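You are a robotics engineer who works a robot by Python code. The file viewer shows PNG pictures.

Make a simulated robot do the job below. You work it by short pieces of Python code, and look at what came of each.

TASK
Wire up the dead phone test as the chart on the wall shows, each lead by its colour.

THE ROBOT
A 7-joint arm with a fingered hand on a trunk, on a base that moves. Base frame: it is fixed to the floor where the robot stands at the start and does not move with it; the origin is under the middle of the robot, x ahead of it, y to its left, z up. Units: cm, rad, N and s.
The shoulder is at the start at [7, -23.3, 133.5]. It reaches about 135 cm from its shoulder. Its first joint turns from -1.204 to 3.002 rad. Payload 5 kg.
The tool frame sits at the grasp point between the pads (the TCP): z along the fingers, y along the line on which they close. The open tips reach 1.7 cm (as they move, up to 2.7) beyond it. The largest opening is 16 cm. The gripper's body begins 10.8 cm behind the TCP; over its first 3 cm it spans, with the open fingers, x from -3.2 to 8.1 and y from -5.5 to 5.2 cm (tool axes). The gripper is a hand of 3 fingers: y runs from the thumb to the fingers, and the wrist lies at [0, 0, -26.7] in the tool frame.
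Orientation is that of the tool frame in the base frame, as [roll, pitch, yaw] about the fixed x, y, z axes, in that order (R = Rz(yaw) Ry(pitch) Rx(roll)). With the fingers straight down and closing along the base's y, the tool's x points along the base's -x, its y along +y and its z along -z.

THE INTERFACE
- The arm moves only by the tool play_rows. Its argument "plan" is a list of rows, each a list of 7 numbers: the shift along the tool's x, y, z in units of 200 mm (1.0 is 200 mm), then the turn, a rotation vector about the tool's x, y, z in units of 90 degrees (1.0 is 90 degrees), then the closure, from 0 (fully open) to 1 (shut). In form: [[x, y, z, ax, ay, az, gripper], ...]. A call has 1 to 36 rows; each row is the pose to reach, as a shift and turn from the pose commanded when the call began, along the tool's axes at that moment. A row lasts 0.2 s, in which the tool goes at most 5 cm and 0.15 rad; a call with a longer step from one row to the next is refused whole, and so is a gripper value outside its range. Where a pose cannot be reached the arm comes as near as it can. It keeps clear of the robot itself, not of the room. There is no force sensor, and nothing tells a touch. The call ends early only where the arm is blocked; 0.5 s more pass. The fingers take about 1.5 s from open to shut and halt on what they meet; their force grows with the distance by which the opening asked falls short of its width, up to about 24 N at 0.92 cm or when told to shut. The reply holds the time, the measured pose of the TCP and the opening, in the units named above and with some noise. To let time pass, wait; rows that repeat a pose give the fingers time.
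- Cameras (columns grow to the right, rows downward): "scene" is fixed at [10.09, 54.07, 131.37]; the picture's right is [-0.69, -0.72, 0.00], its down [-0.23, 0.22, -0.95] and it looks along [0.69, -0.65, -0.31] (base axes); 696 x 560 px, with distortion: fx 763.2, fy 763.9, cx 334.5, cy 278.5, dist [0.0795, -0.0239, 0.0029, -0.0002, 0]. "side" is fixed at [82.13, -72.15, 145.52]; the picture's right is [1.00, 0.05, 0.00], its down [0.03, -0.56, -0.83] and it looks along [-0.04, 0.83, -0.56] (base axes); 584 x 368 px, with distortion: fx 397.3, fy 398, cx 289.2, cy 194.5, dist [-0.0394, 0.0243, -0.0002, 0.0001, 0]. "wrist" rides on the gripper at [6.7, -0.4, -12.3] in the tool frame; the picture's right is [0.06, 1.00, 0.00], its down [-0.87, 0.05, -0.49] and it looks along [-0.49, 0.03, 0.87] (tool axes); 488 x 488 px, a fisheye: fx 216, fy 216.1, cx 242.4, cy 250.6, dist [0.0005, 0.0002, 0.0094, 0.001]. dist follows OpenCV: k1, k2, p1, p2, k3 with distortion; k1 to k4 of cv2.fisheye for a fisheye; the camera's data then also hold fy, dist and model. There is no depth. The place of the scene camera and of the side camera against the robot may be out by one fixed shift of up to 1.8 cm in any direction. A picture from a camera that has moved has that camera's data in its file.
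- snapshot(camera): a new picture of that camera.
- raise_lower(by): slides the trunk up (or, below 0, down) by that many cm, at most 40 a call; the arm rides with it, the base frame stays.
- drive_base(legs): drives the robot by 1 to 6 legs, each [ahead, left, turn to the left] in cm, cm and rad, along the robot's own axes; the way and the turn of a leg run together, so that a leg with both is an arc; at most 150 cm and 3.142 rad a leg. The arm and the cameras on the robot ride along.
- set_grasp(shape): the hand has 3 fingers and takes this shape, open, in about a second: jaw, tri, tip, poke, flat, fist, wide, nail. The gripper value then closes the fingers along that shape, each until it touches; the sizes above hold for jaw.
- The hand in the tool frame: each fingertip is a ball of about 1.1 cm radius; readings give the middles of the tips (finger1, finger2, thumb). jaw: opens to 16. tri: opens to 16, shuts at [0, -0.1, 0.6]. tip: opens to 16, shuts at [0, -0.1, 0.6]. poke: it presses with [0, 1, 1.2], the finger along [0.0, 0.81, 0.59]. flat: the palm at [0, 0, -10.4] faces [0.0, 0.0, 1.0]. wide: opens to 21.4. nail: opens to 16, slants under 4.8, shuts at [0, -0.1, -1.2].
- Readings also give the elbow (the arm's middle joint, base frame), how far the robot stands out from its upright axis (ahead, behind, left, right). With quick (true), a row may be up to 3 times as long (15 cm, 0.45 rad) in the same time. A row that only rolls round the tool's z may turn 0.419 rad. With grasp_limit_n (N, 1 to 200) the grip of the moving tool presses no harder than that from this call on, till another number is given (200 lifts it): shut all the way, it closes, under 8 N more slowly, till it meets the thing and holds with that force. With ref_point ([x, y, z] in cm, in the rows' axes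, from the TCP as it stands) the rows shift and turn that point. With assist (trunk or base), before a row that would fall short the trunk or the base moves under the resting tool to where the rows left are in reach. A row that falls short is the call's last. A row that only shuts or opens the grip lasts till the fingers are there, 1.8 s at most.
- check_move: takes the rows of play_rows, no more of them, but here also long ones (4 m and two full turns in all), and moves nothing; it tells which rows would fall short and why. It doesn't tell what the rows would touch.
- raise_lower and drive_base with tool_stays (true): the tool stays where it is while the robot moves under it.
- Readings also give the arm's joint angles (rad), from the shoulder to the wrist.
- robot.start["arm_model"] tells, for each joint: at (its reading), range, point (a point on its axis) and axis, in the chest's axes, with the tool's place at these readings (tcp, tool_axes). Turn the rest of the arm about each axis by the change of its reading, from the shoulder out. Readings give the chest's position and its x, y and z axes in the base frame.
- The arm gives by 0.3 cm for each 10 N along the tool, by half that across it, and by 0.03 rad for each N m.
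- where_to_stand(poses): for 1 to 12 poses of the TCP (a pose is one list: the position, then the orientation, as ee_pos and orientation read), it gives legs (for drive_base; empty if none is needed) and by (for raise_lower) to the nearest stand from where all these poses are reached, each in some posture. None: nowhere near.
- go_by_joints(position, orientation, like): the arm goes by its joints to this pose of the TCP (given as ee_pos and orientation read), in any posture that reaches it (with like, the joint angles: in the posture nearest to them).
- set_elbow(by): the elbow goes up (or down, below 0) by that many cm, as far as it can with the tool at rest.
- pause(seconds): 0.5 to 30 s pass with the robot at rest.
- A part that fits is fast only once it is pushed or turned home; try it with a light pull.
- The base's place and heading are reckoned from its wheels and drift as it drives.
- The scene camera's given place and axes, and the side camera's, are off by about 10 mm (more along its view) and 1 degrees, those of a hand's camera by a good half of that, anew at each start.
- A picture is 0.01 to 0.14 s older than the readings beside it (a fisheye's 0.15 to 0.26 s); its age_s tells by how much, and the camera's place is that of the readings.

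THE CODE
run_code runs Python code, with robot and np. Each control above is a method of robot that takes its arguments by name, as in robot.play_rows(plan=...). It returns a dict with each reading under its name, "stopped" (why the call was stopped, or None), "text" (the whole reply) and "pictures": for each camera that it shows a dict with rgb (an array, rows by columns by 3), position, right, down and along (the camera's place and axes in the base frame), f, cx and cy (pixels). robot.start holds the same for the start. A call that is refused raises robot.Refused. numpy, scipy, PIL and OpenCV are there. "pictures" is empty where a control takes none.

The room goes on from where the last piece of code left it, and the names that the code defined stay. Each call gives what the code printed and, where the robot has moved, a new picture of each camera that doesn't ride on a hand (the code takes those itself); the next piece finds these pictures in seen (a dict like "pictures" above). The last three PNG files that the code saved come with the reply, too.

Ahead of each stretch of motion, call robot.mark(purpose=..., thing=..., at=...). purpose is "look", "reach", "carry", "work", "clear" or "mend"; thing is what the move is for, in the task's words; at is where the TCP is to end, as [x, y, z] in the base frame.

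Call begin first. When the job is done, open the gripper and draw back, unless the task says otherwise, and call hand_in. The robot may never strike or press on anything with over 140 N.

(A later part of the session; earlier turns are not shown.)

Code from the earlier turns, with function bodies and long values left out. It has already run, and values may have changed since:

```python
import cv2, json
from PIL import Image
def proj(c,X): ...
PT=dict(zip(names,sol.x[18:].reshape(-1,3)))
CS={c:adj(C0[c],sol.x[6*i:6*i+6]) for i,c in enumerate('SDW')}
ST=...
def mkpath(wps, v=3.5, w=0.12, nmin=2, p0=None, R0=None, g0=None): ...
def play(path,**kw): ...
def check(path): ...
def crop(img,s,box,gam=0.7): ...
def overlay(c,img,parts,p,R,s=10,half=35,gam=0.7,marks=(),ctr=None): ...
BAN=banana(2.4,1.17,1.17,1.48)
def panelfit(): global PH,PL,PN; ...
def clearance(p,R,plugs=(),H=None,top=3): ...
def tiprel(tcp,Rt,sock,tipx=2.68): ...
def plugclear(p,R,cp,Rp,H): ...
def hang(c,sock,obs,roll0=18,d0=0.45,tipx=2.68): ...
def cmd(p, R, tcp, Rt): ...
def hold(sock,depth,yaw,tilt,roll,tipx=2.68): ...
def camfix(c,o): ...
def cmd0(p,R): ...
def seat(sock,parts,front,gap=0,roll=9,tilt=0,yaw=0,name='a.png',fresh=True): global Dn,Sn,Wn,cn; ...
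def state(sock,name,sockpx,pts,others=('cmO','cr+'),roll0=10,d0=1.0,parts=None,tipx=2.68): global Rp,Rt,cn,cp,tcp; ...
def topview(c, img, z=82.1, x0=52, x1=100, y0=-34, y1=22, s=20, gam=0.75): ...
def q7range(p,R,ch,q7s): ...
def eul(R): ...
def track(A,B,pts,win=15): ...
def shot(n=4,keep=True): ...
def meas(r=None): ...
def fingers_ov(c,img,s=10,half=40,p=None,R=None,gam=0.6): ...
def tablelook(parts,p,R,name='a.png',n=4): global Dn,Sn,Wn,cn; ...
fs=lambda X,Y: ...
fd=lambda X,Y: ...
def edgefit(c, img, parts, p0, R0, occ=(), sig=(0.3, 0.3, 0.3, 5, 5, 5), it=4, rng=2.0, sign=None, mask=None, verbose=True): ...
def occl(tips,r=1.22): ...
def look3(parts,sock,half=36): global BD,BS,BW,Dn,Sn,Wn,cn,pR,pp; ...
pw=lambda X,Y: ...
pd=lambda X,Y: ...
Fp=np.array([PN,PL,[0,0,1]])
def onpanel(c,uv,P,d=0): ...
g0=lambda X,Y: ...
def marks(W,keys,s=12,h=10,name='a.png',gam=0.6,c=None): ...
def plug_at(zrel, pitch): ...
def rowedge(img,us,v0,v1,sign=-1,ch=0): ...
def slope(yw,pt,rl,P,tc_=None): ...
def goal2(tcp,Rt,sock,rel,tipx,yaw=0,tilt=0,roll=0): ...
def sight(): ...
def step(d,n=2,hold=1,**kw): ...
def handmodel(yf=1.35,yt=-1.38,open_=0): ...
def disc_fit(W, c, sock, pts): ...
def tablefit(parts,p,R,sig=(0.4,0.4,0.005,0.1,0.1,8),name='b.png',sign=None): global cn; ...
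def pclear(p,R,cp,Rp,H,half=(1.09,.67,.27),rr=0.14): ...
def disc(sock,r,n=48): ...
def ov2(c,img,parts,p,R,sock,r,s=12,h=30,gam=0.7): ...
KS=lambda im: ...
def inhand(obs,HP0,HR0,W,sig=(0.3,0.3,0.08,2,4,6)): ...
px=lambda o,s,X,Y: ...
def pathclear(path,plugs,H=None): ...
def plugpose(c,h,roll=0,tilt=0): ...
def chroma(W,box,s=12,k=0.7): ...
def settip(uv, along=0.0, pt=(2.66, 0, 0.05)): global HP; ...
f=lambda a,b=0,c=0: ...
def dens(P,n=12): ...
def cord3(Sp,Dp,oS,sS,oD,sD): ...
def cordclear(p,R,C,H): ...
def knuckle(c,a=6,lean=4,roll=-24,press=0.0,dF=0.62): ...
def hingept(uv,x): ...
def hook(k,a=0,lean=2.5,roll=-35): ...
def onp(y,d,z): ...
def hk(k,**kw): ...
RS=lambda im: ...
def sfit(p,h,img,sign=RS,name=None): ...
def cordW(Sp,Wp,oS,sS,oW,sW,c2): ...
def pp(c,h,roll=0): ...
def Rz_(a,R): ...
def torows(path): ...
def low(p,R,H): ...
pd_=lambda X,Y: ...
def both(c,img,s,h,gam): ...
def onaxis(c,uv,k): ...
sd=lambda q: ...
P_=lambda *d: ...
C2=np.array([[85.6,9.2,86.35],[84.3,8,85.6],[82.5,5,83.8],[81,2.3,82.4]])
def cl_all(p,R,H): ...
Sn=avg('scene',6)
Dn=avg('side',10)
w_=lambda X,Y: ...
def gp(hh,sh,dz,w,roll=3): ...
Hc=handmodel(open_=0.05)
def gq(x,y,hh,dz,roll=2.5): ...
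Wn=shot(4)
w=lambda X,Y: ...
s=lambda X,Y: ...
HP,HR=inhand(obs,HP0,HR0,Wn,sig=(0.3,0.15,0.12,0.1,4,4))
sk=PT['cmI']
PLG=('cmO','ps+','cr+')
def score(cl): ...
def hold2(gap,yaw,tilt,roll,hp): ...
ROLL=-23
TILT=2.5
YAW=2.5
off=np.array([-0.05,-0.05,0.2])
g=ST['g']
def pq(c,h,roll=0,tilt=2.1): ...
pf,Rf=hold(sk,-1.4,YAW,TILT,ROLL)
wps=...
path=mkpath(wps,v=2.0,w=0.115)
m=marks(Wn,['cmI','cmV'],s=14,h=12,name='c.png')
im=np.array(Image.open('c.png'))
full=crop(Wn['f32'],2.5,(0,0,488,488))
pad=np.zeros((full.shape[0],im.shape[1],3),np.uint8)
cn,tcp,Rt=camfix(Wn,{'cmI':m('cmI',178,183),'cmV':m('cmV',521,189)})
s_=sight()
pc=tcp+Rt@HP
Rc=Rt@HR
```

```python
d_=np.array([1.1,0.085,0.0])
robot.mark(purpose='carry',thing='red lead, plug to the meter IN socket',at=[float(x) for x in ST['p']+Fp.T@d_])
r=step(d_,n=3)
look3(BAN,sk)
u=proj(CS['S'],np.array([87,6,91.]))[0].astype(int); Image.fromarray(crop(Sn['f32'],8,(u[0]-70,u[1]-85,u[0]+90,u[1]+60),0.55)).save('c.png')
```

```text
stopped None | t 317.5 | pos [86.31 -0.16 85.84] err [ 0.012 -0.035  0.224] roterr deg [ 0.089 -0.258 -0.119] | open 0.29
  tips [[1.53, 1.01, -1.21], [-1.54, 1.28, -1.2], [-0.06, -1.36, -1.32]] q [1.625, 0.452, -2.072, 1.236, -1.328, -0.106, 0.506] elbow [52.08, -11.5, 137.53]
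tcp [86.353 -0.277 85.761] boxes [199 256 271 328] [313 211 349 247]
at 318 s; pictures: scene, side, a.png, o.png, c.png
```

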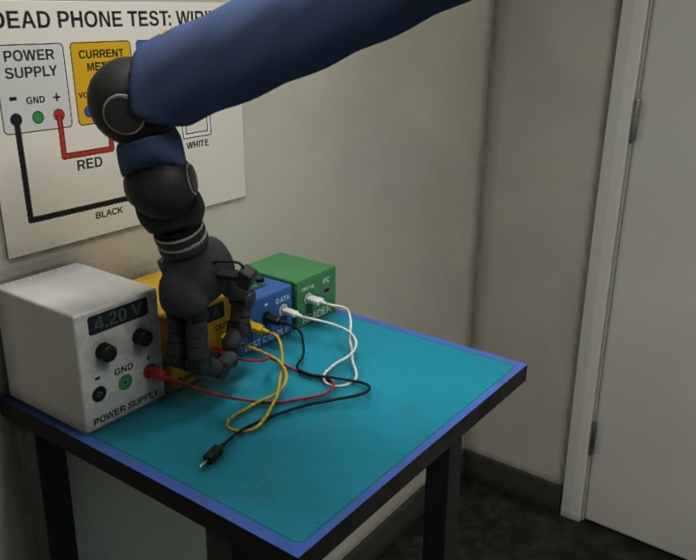

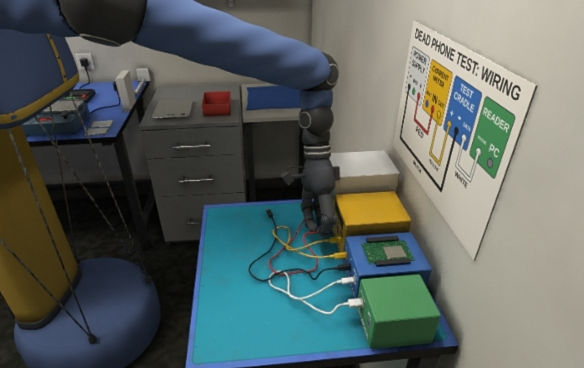

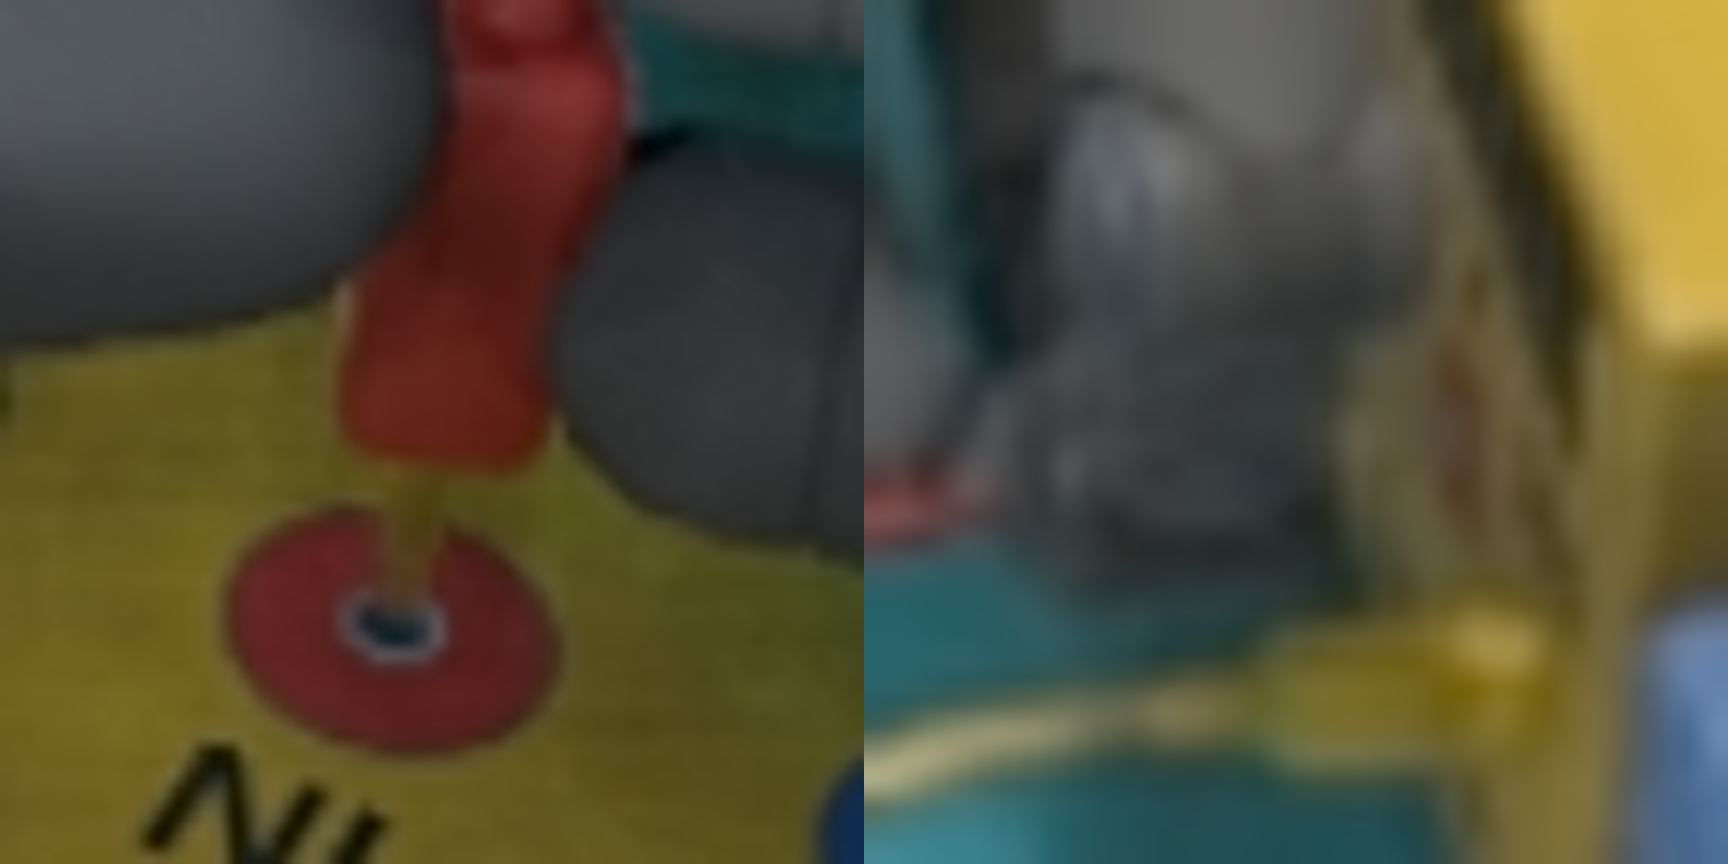

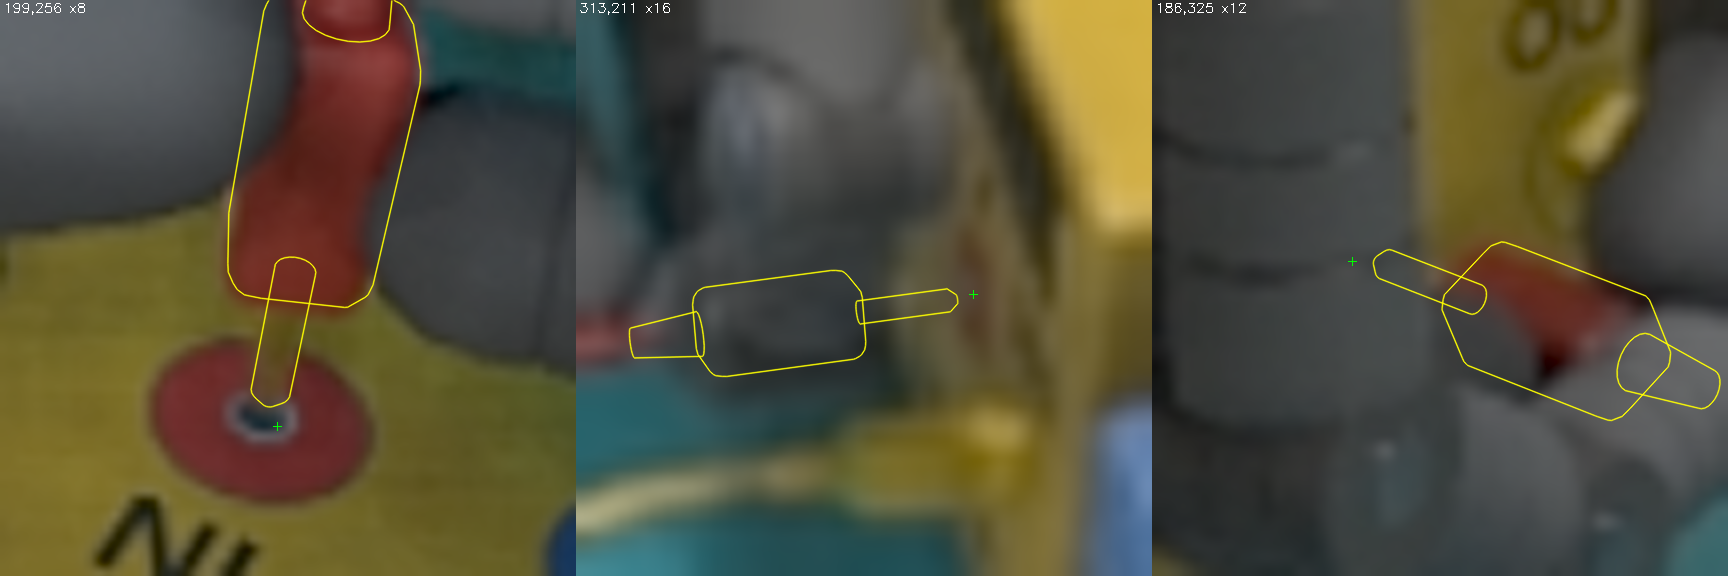

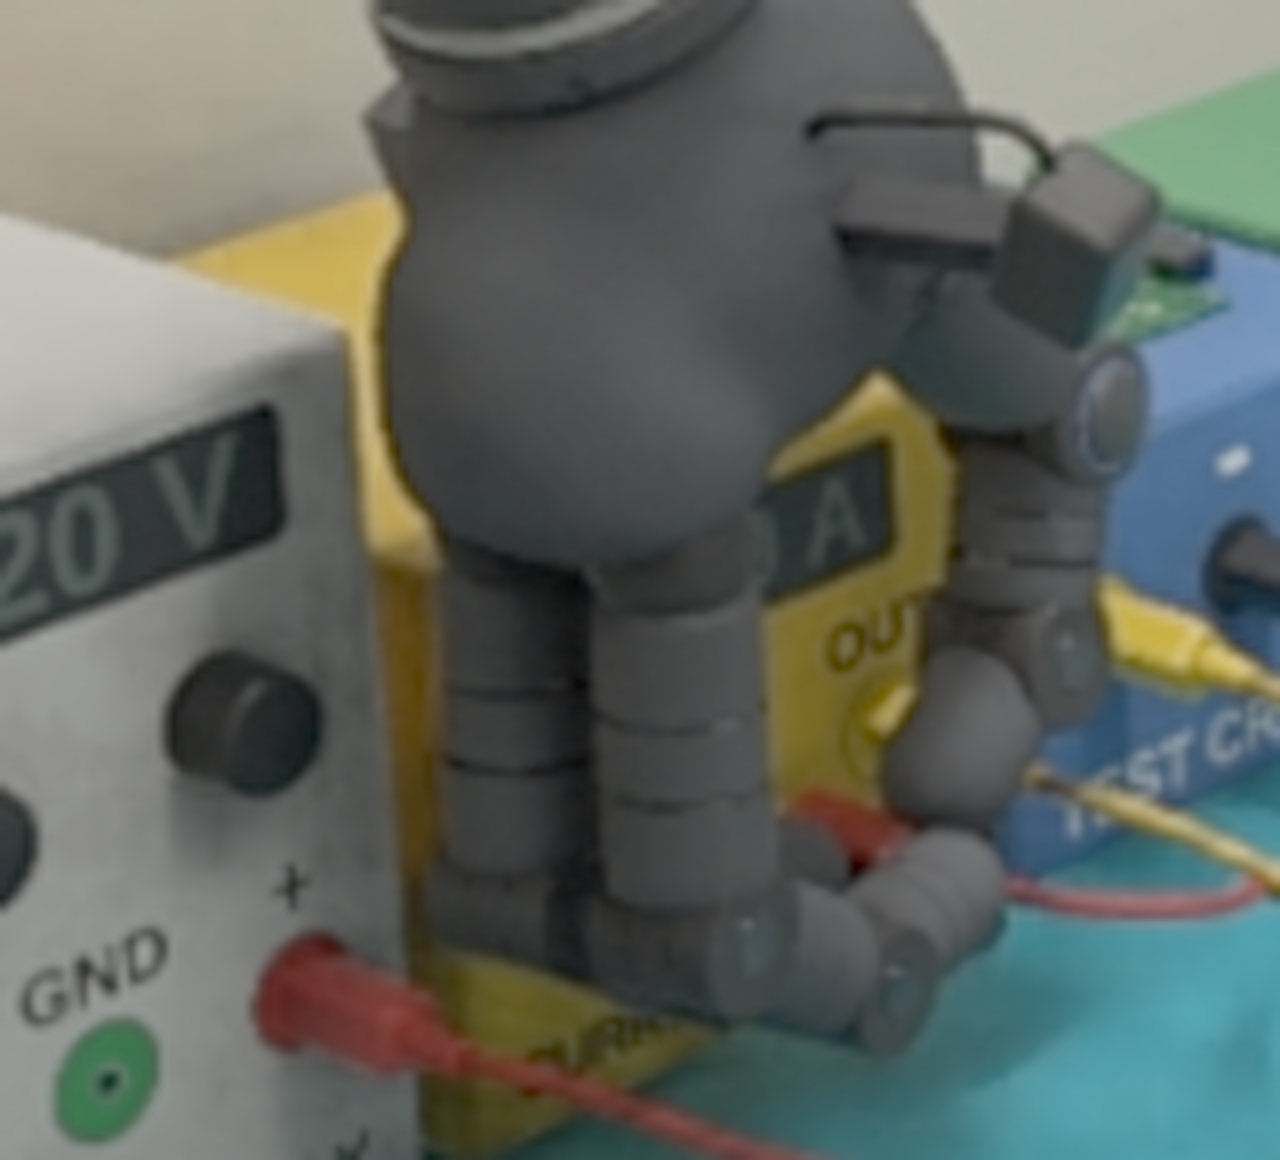

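```python
for d in (0,0.5,0.8,1.0):
    print(d, clearance(*hold(sk,d,YAW,TILT,ROLL),plugs=PLG,H=handmodel(open_=0.05),top=4))
```

```text
0 [(0.49, 'Tdist', 'plug cmO'), (0.53, 'Tdist', 'relief cmO'), (0.54, 'Tmid', 'plug cmO'), (0.73, 'Fprox', 'plug ps+')]
0.5 [(0.26, 'Tdist', 'plug cmO'), (0.56, 'Tdist', 'relief cmO'), (0.57, 'Tmid', 'plug cmO'), (0.74, 'Fprox', 'plug ps+')]
0.8 [(0.18, 'Tdist', 'plug cmO'), (0.48, 'palm', 'ps'), (0.57, 'Tmid', 'plug cmO'), (0.58, 'Tdist', 'relief cmO')]
1.0 [(0.17, 'Tdist', 'plug cmO'), (0.28, 'palm', 'ps'), (0.42, 'Tprox', 'cm'), (0.53, 'Fprox', 'knR')]
at 318 s; pictures: none, as the robot has not moved
```

```python
robot.mark(purpose='work',thing='red lead plug into meter IN',at=[float(x) for x in ST['p']+PN*0.7])
p0=ST['p'].copy(); R0=ST['R'].copy(); g=ST['g']
play([(p0+Fp.T@np.array(d),R0,g) for d in [(0.1,-0.04,-0.02),(0.35,-0.04,-0.02),(0.7,-0.04,-0.02),(0.7,-0.04,-0.02)]])
look3(BAN,sk)
```

```text
stopped None | t 318.5 | pos [86.95 -0.12 85.8 ] err [-0.046 -0.061  0.204] roterr deg [ 0.106 -0.313  0.224] | open 0.29
  tips [[1.53, 1.01, -1.21], [-1.54, 1.28, -1.2], [-0.06, -1.36, -1.32]] q [1.621, 0.442, -2.07, 1.215, -1.326, -0.101, 0.492] elbow [52.41, -11.18, 137.58]
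tcp [87.013 -0.223 85.847] boxes [201 252 273 324] [314 211 350 247]
at 319 s; pictures: scene, side, a.png, o.png
```

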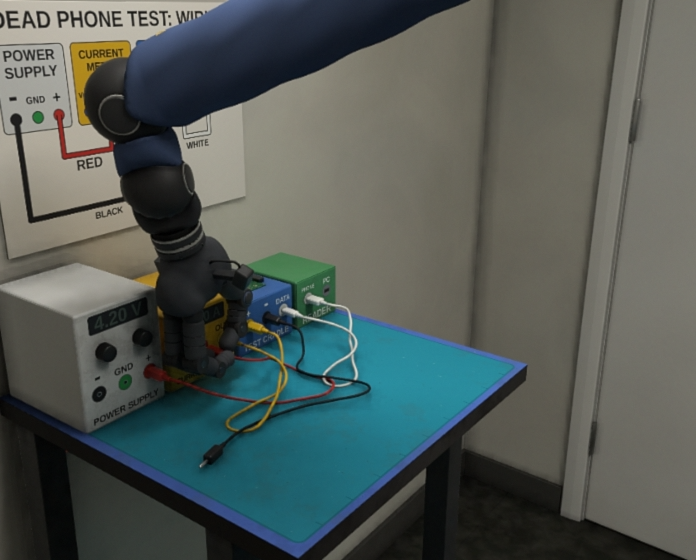

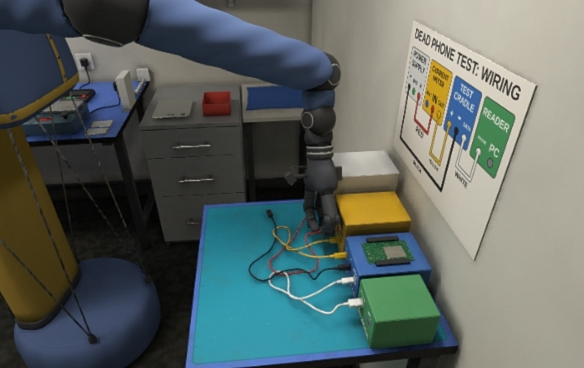

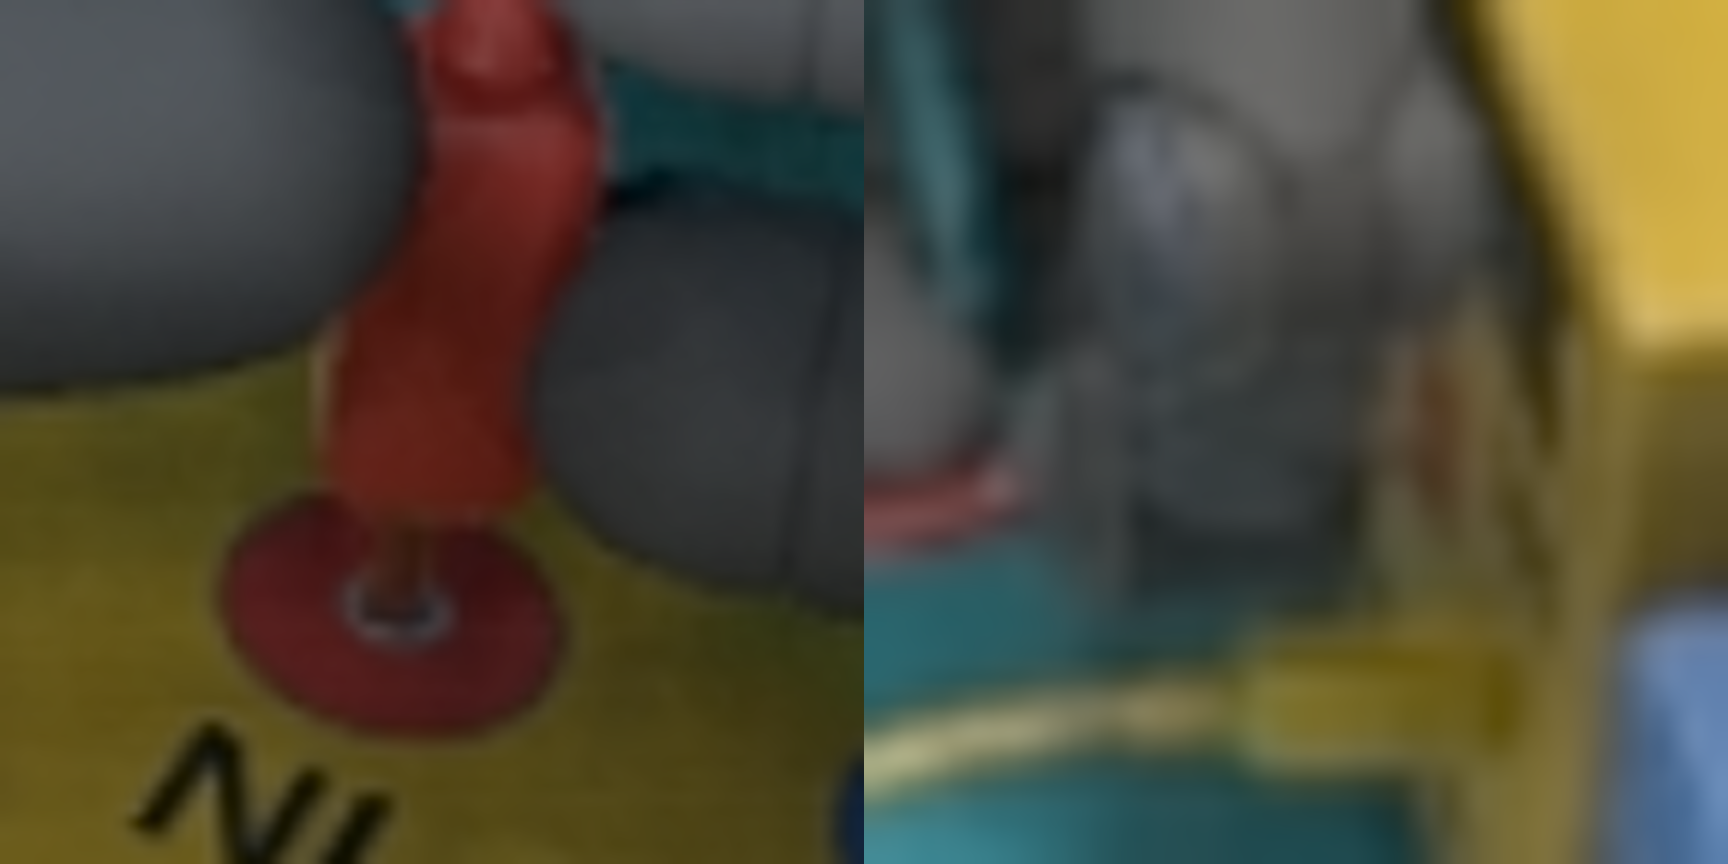

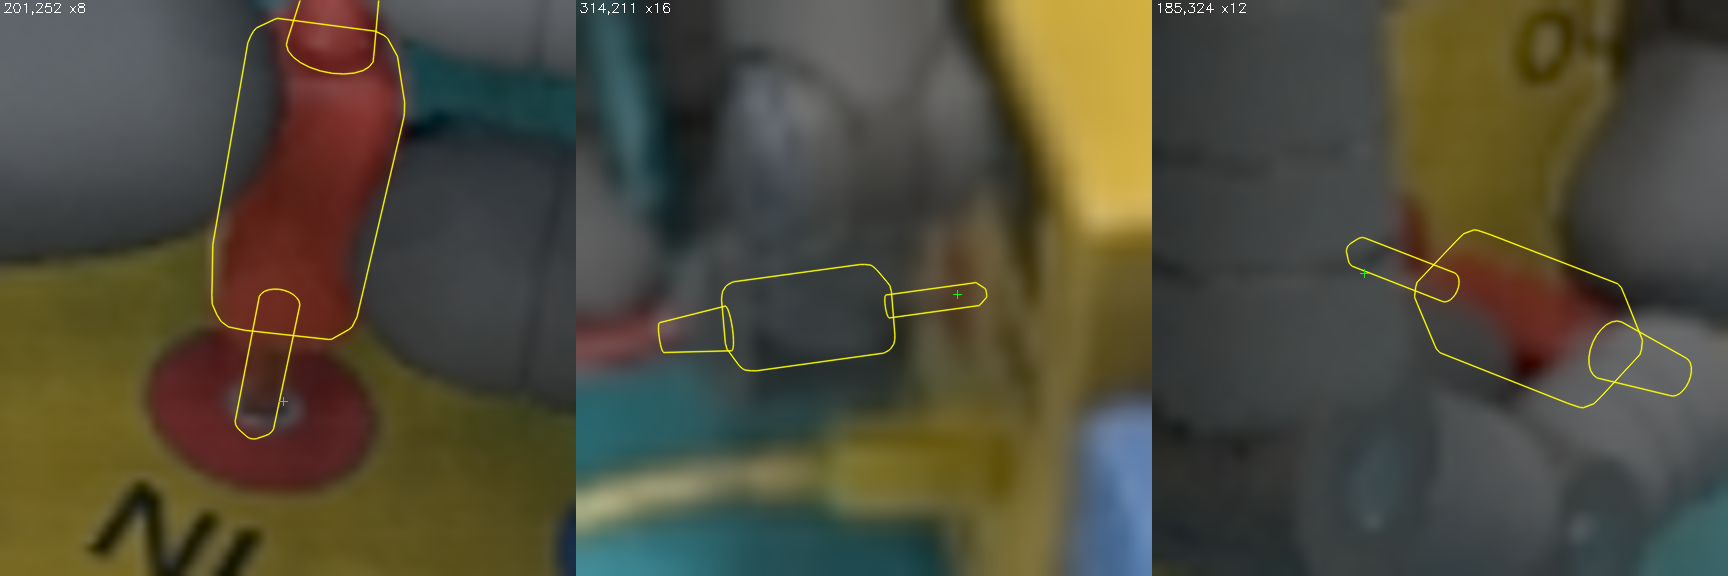

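```python
m=marks(Wn,['cmI','cmV','cmO','ps+','psG','ps-','cr+','cr-','crD','rdP'],s=14,h=12)
Image.fromarray(np.hstack([crop(Sn['f32'],5,[110,230,270,400],0.6),crop(Dn['f32'],8,[280,140,386,246],0.7)[:848].repeat(1,0)[:850] if False else cv2.resize(crop(Dn['f32'],8,[280,140,386,246],0.7),(850,850))])).save('b.png')
Image.fromarray(crop(Wn['f32'],3,[0,0,488,488],0.7)).save('c.png')
print(tiprel(Wn['tcp'],Wn['Rt'],sk))
```

```text
tip rel (in,left,up) [ 0.381 -0.162  0.125] yaw 2.6 tilt 2.8
[ 0.381 -0.162  0.125]
at 319 s; pictures: b.png, c.png
```

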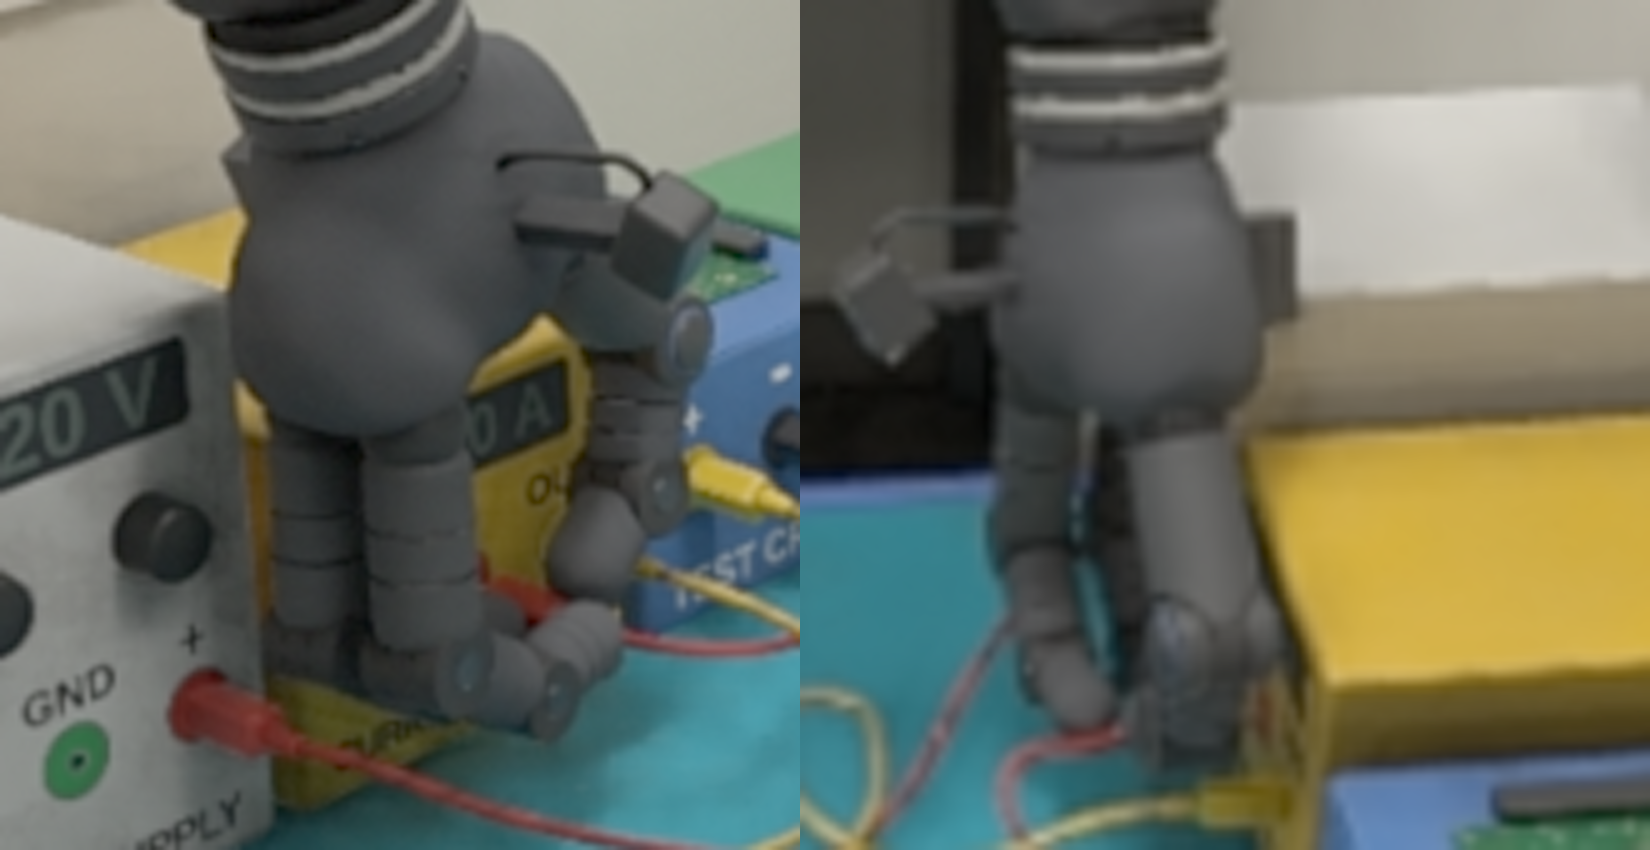

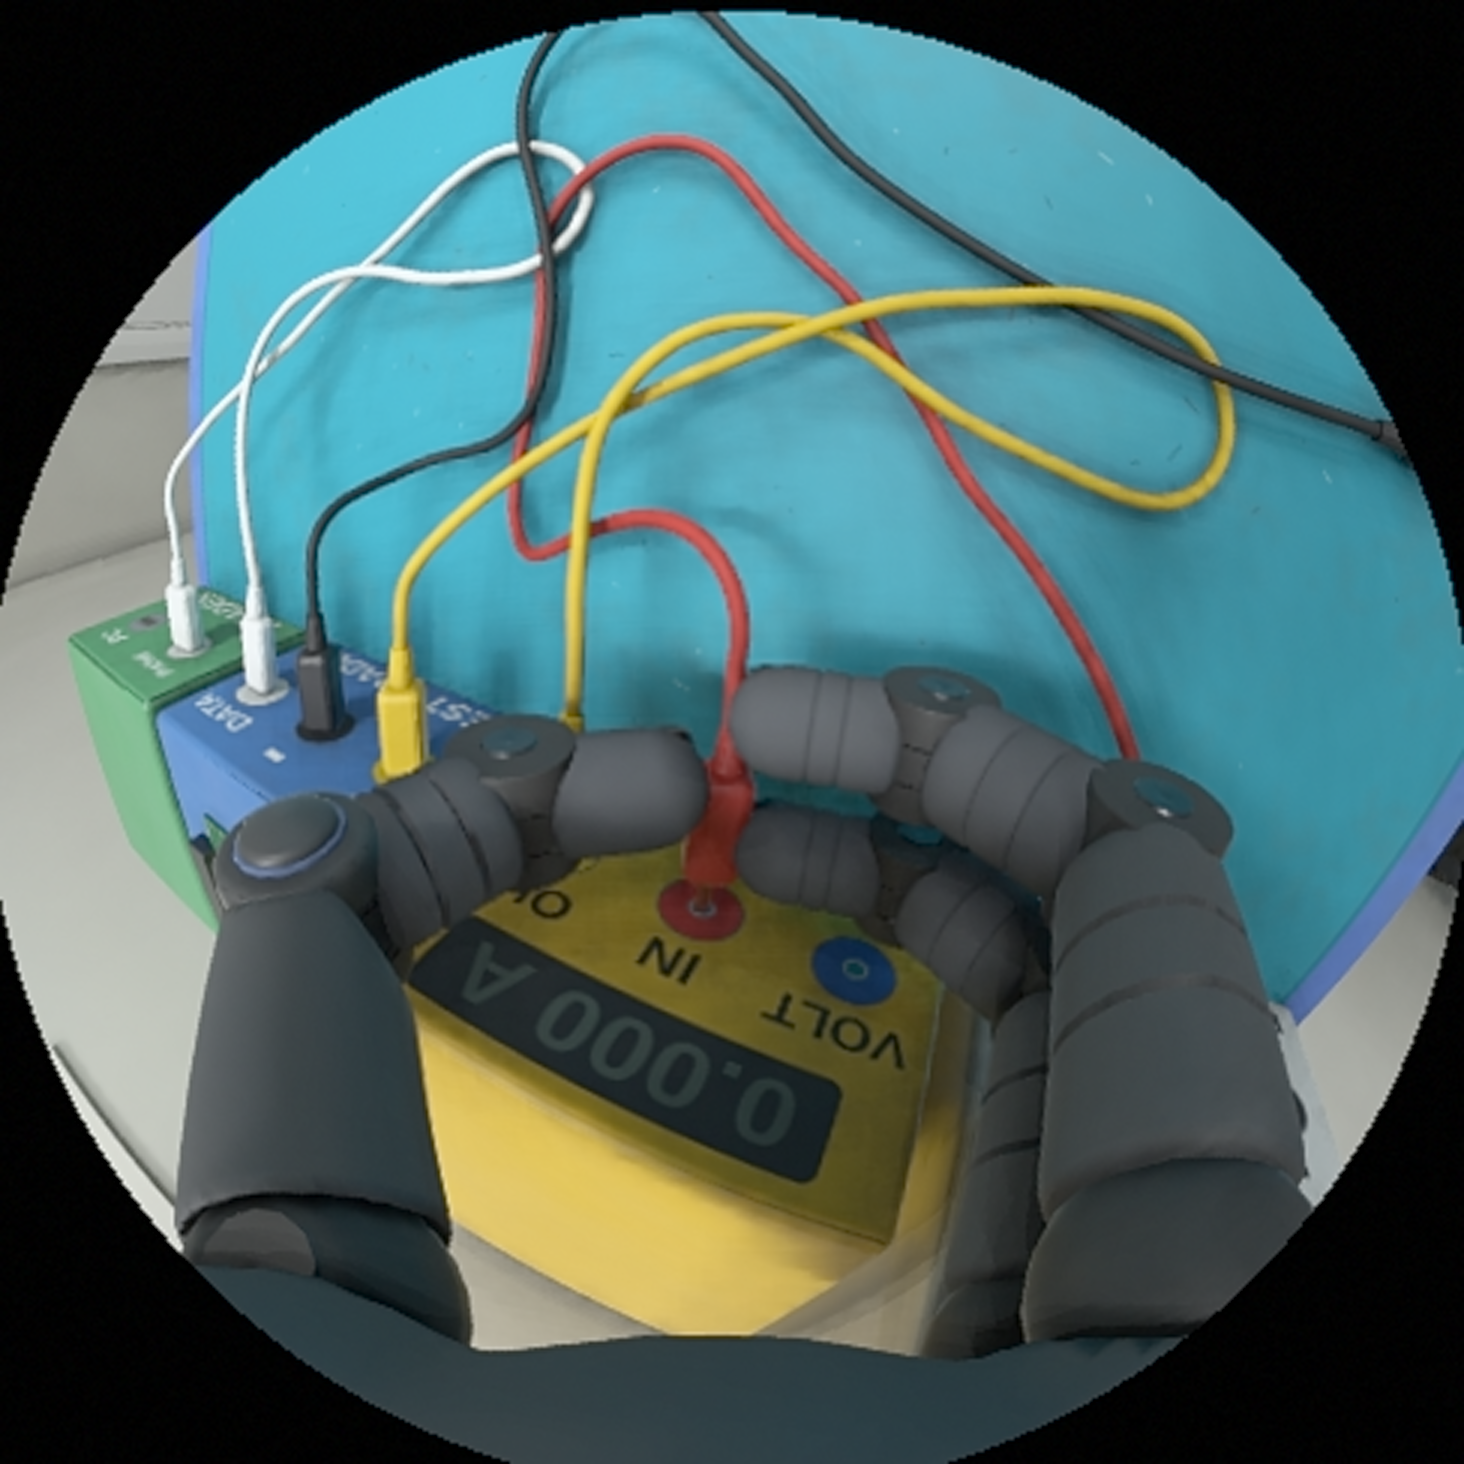

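```python
step((0.45,0,0),n=2,hold=1)
look3(BAN,sk); m=marks(Wn,['cmI','cmV','cr-','crD','rdP','cmTFL'],s=14,h=12,name='b.png')
print(tiprel(Wn['tcp'],Wn['Rt'],sk))
```

```text
stopped None | t 319.3 | pos [87.15 -0.08 85.84] err [-0.291 -0.089  0.244] roterr deg [ 0.106 -0.313  0.224] | open 0.29
  tips [[1.53, 1.01, -1.21], [-1.49, 1.41, -1.07], [-0.06, -1.36, -1.32]] q [1.618, 0.436, -2.07, 1.199, -1.325, -0.098, 0.483] elbow [52.41, -10.56, 137.24]
tcp [87.273 -0.266 85.857] boxes [202 251 274 323] [315 211 351 247]
tip rel (in,left,up) [ 0.633 -0.241  0.126] yaw 2.7 tilt 2.6
[ 0.633 -0.241  0.126]
at 319 s; pictures: scene, side, a.png, o.png
```

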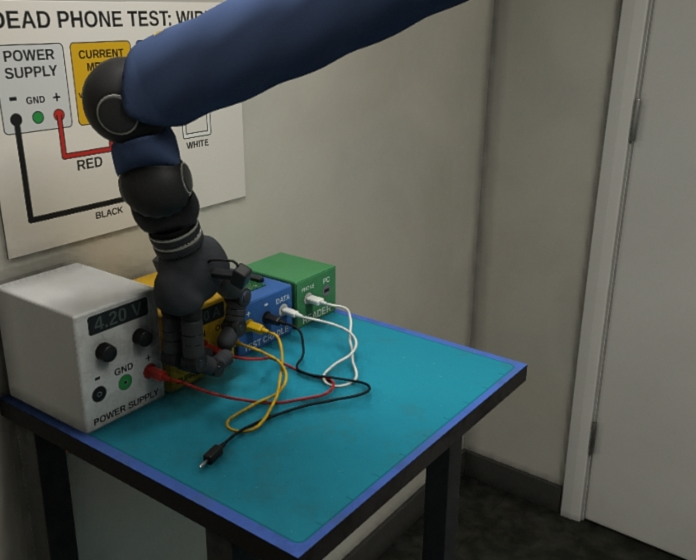

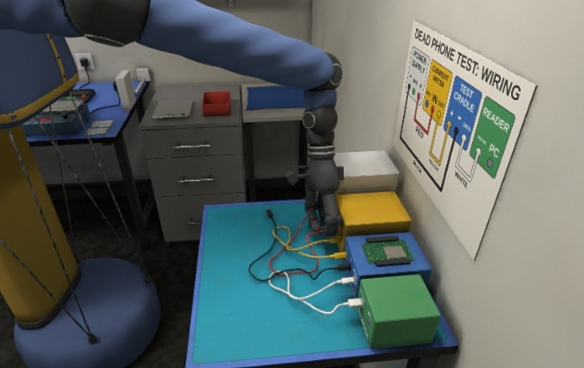

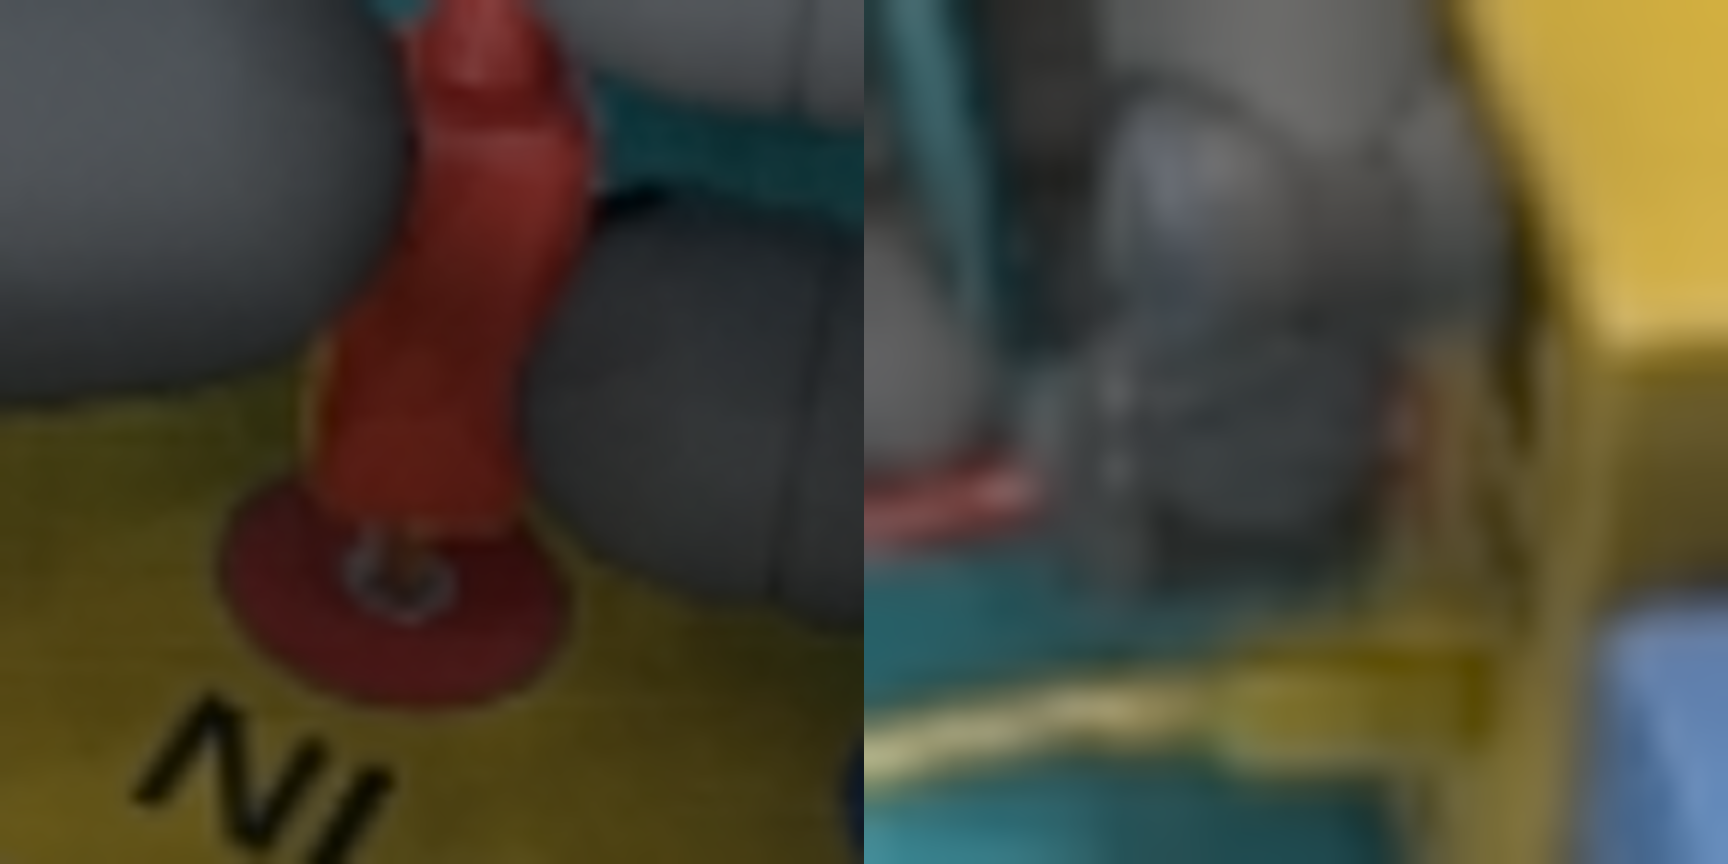

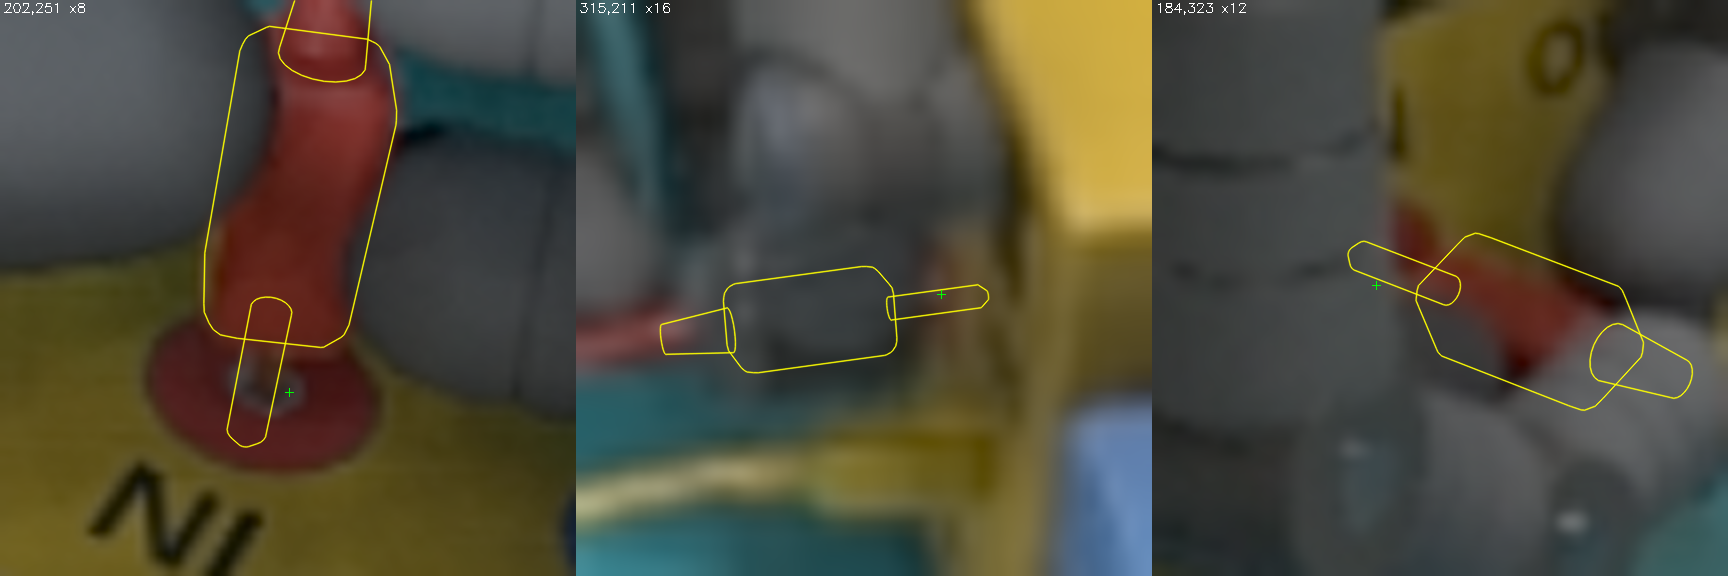

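```python
m=marks(Wn,['cmI','cmV','cr-','crD','rdP','cmTFL'],s=14,h=12,name='a.png')
print(Wn['tips'])
r=robot.snapshot(camera='wrist'); print(r['fingertips'] if 'fingertips' in r else r.keys())
Image.fromarray(np.hstack([crop(Sn['f32'],6,[130,270,250,400],0.6),crop(Wn['f32'],6,[220,230,380,360],0.6)])).save('b.png')
```

```text
[[ 1.53  1.01 -1.21]
 [-1.49  1.41 -1.07]
 [-0.06 -1.36 -1.32]]
dict_keys(['stopped', 'text', 'taken', 'pictures'])
at 319 s; pictures: b.png
```

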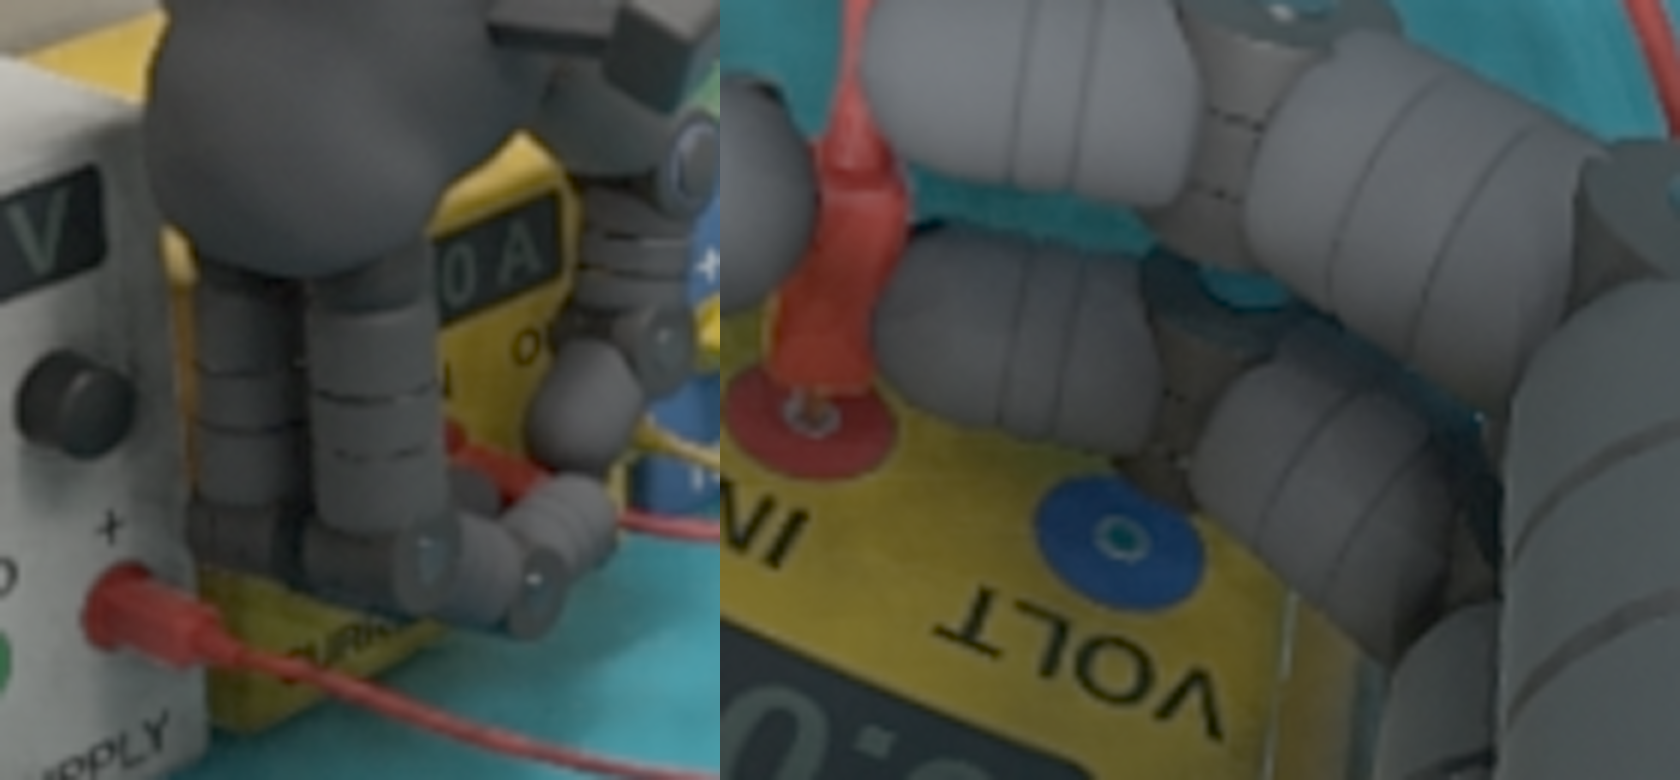

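```python
m=marks(Wn,['cmI','cmV','cr-','crD','rdP','cmTFL'],s=14,h=12,name='a.png'); a=np.array(Image.open('a.png')); print(a.shape)
Image.fromarray(a[:,:336*5]).save('a.png')
```

```text
(336, 2016, 3)
at 319 s; pictures: a.png
```

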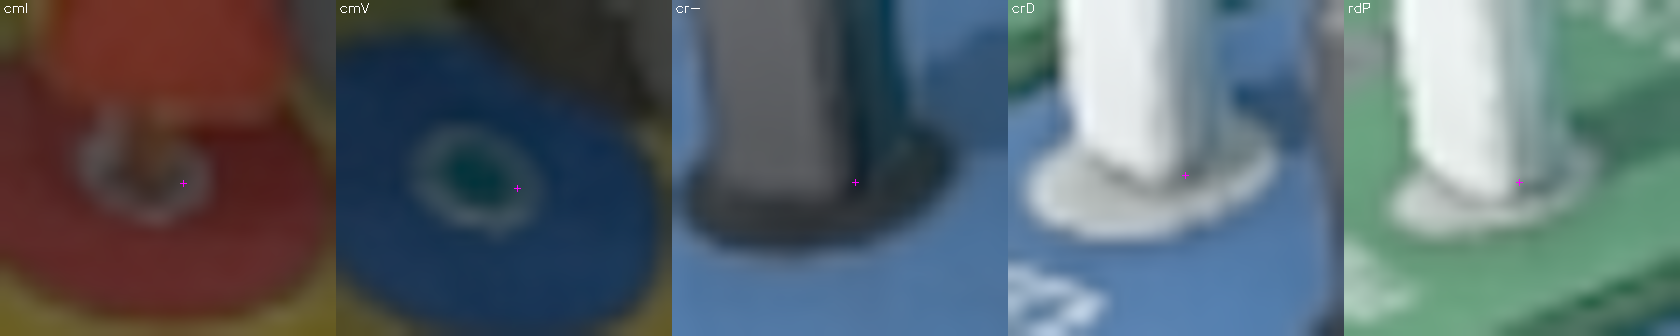

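```python
cn,tcp,Rt=camfix(Wn,{'cmI':m('cmI',143,172),'cmV':m('cmV',475,177),'cr-':m('cr-',820,178),'crD':m('crD',1152,175),'rdP':m('rdP',1495,183)})
rel=tiprel(tcp,Rt,sk)
print(clearance(tcp,Rt,plugs=PLG,H=handmodel(open_=0.05),top=6))
gap=1.48-rel[0]; print('gap',gap)
for yaw,tilt,roll in [(3,6,-25),(3,4,-23),(2.5,6,-23),(4,6,-23),(3,8,-23)]:
    for hx in(-1.7,-1.8):
        print(yaw,tilt,roll,hx,clearance(*hold2(0.0,yaw,tilt,roll,np.array([hx,-0.13,-0.53])),plugs=PLG,H=handmodel(open_=0.05),top=4), clearance(*hold2(gap,yaw,tilt,roll,np.array([hx,-0.13,-0.53])),plugs=PLG,H=handmodel(open_=0.4),top=1))
```

```text
shift [-0.011  0.205 -0.077] res [-0.6  0.3  0.4  0.5  0.5  0.1  1.  -0.6 -0.3 -0.3]
tip rel (in,left,up) [ 0.653 -0.042  0.049] yaw 2.6 tilt 2.6
[(0.19, 'Tdist', 'plug cmO'), (0.53, 'Tdist', 'relief cmO'), (0.57, 'Tmid', 'plug cmO'), (0.66, 'palm', 'ps'), (0.76, 'Tprox', 'cm'), (0.83, 'Fprox', 'plug ps+')]
gap 0.8265802791025523
3 6 -25 -1.7 [(0.28, 'Tdist', 'plug cmO'), (0.48, 'Fdist', 'cm'), (0.52, 'Fprox', 'plug ps+'), (0.55, 'Fmid', 'plug ps+')] [(0.42, 'Fprox', 'plug ps+')]
3 6 -25 -1.8 [(0.28, 'Tdist', 'plug cmO'), (0.53, 'Fprox', 'plug ps+'), (0.57, 'Fmid', 'plug ps+'), (0.58, 'Fdist', 'cm')] [(0.42, 'Fprox', 'plug ps+')]
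3 4 -23 -1.7 [(0.22, 'Tdist', 'plug cmO'), (0.46, 'Tprox', 'cm'), (0.49, 'Fdist', 'cm'), (0.51, 'palm', 'ps')] [(0.43, 'Tdist', 'plug cmO')]
3 4 -23 -1.8 [(0.22, 'Tdist', 'plug cmO'), (0.56, 'Tprox', 'cm'), (0.59, 'Fdist', 'cm'), (0.61, 'Tmid', 'plug cmO')] [(0.48, 'Tdist', 'plug cmO')]
2.5 6 -23 -1.7 [(0.18, 'Tdist', 'plug cmO'), (0.47, 'Fdist', 'cm'), (0.56, 'Tmid', 'plug cmO'), (0.61, 'Tdist', 'relief cmO')] [(0.44, 'Tdist', 'plug cmO')]
2.5 6 -23 -1.8 [(0.18, 'Tdist', 'plug cmO'), (0.56, 'Tmid', 'plug cmO'), (0.57, 'Fdist', 'cm'), (0.6, 'Tdist', 'relief cmO')] [(0.49, 'Tdist', 'plug cmO')]
4 6 -23 -1.7 [(0.17, 'Tdist', 'plug cmO'), (0.52, 'Fdist', 'cm'), (0.56, 'Tmid', 'plug cmO'), (0.59, 'Tdist', 'relief cmO')] [(0.39, 'Tdist', 'plug cmO')]
4 6 -23 -1.8 [(0.16, 'Tdist', 'plug cmO'), (0.56, 'Tmid', 'plug cmO'), (0.58, 'Tdist', 'relief cmO'), (0.62, 'Fdist', 'cm')] [(0.44, 'Tdist', 'plug cmO')]
3 8 -23 -1.7 [(0.13, 'Tdist', 'plug cmO'), (0.49, 'Fdist', 'cm'), (0.51, 'Tmid', 'plug cmO'), (0.55, 'Tdist', 'relief cmO')] [(0.42, 'Tdist', 'plug cmO')]
3 8 -23 -1.8 [(0.13, 'Tdist', 'plug cmO'), (0.51, 'Tmid', 'plug cmO'), (0.54, 'Tdist', 'relief cmO'), (0.59, 'Fdist', 'cm')] [(0.47, 'Tdist', 'plug cmO')]
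at 319 s; pictures: none, as the robot has not moved
```

```python
p0=ST['p'].copy(); R0=ST['R'].copy()
play([(p0,R0,1.0),(p0+PN*0.2,R0,1.0),(p0+PN*0.42,R0,1.0),(p0+PN*0.42,R0,1.0)],grasp_limit_n=24)
look3(BAN,sk); m=marks(Wn,['cmI','cmV','cr-','crD','rdP'],s=14,h=12,name='b.png')
```

```text
stopped None | t 320.2 | pos [87.23 -0.03 85.88] err [-0.626 -0.103  0.284] roterr deg [-0.02  -0.291  0.113] | open 0.3
  tips [[1.53, 1.01, -1.21], [-1.49, 1.41, -1.07], [-0.06, -1.36, -1.32]] q [1.616, 0.431, -2.07, 1.19, -1.325, -0.096, 0.48] elbow [52.83, -10.25, 137.18]
tcp [87.398 -0.163 85.833] boxes [201 250 273 322] [315 211 351 247]
at 320 s; pictures: scene, side, a.png, o.png, b.png
```

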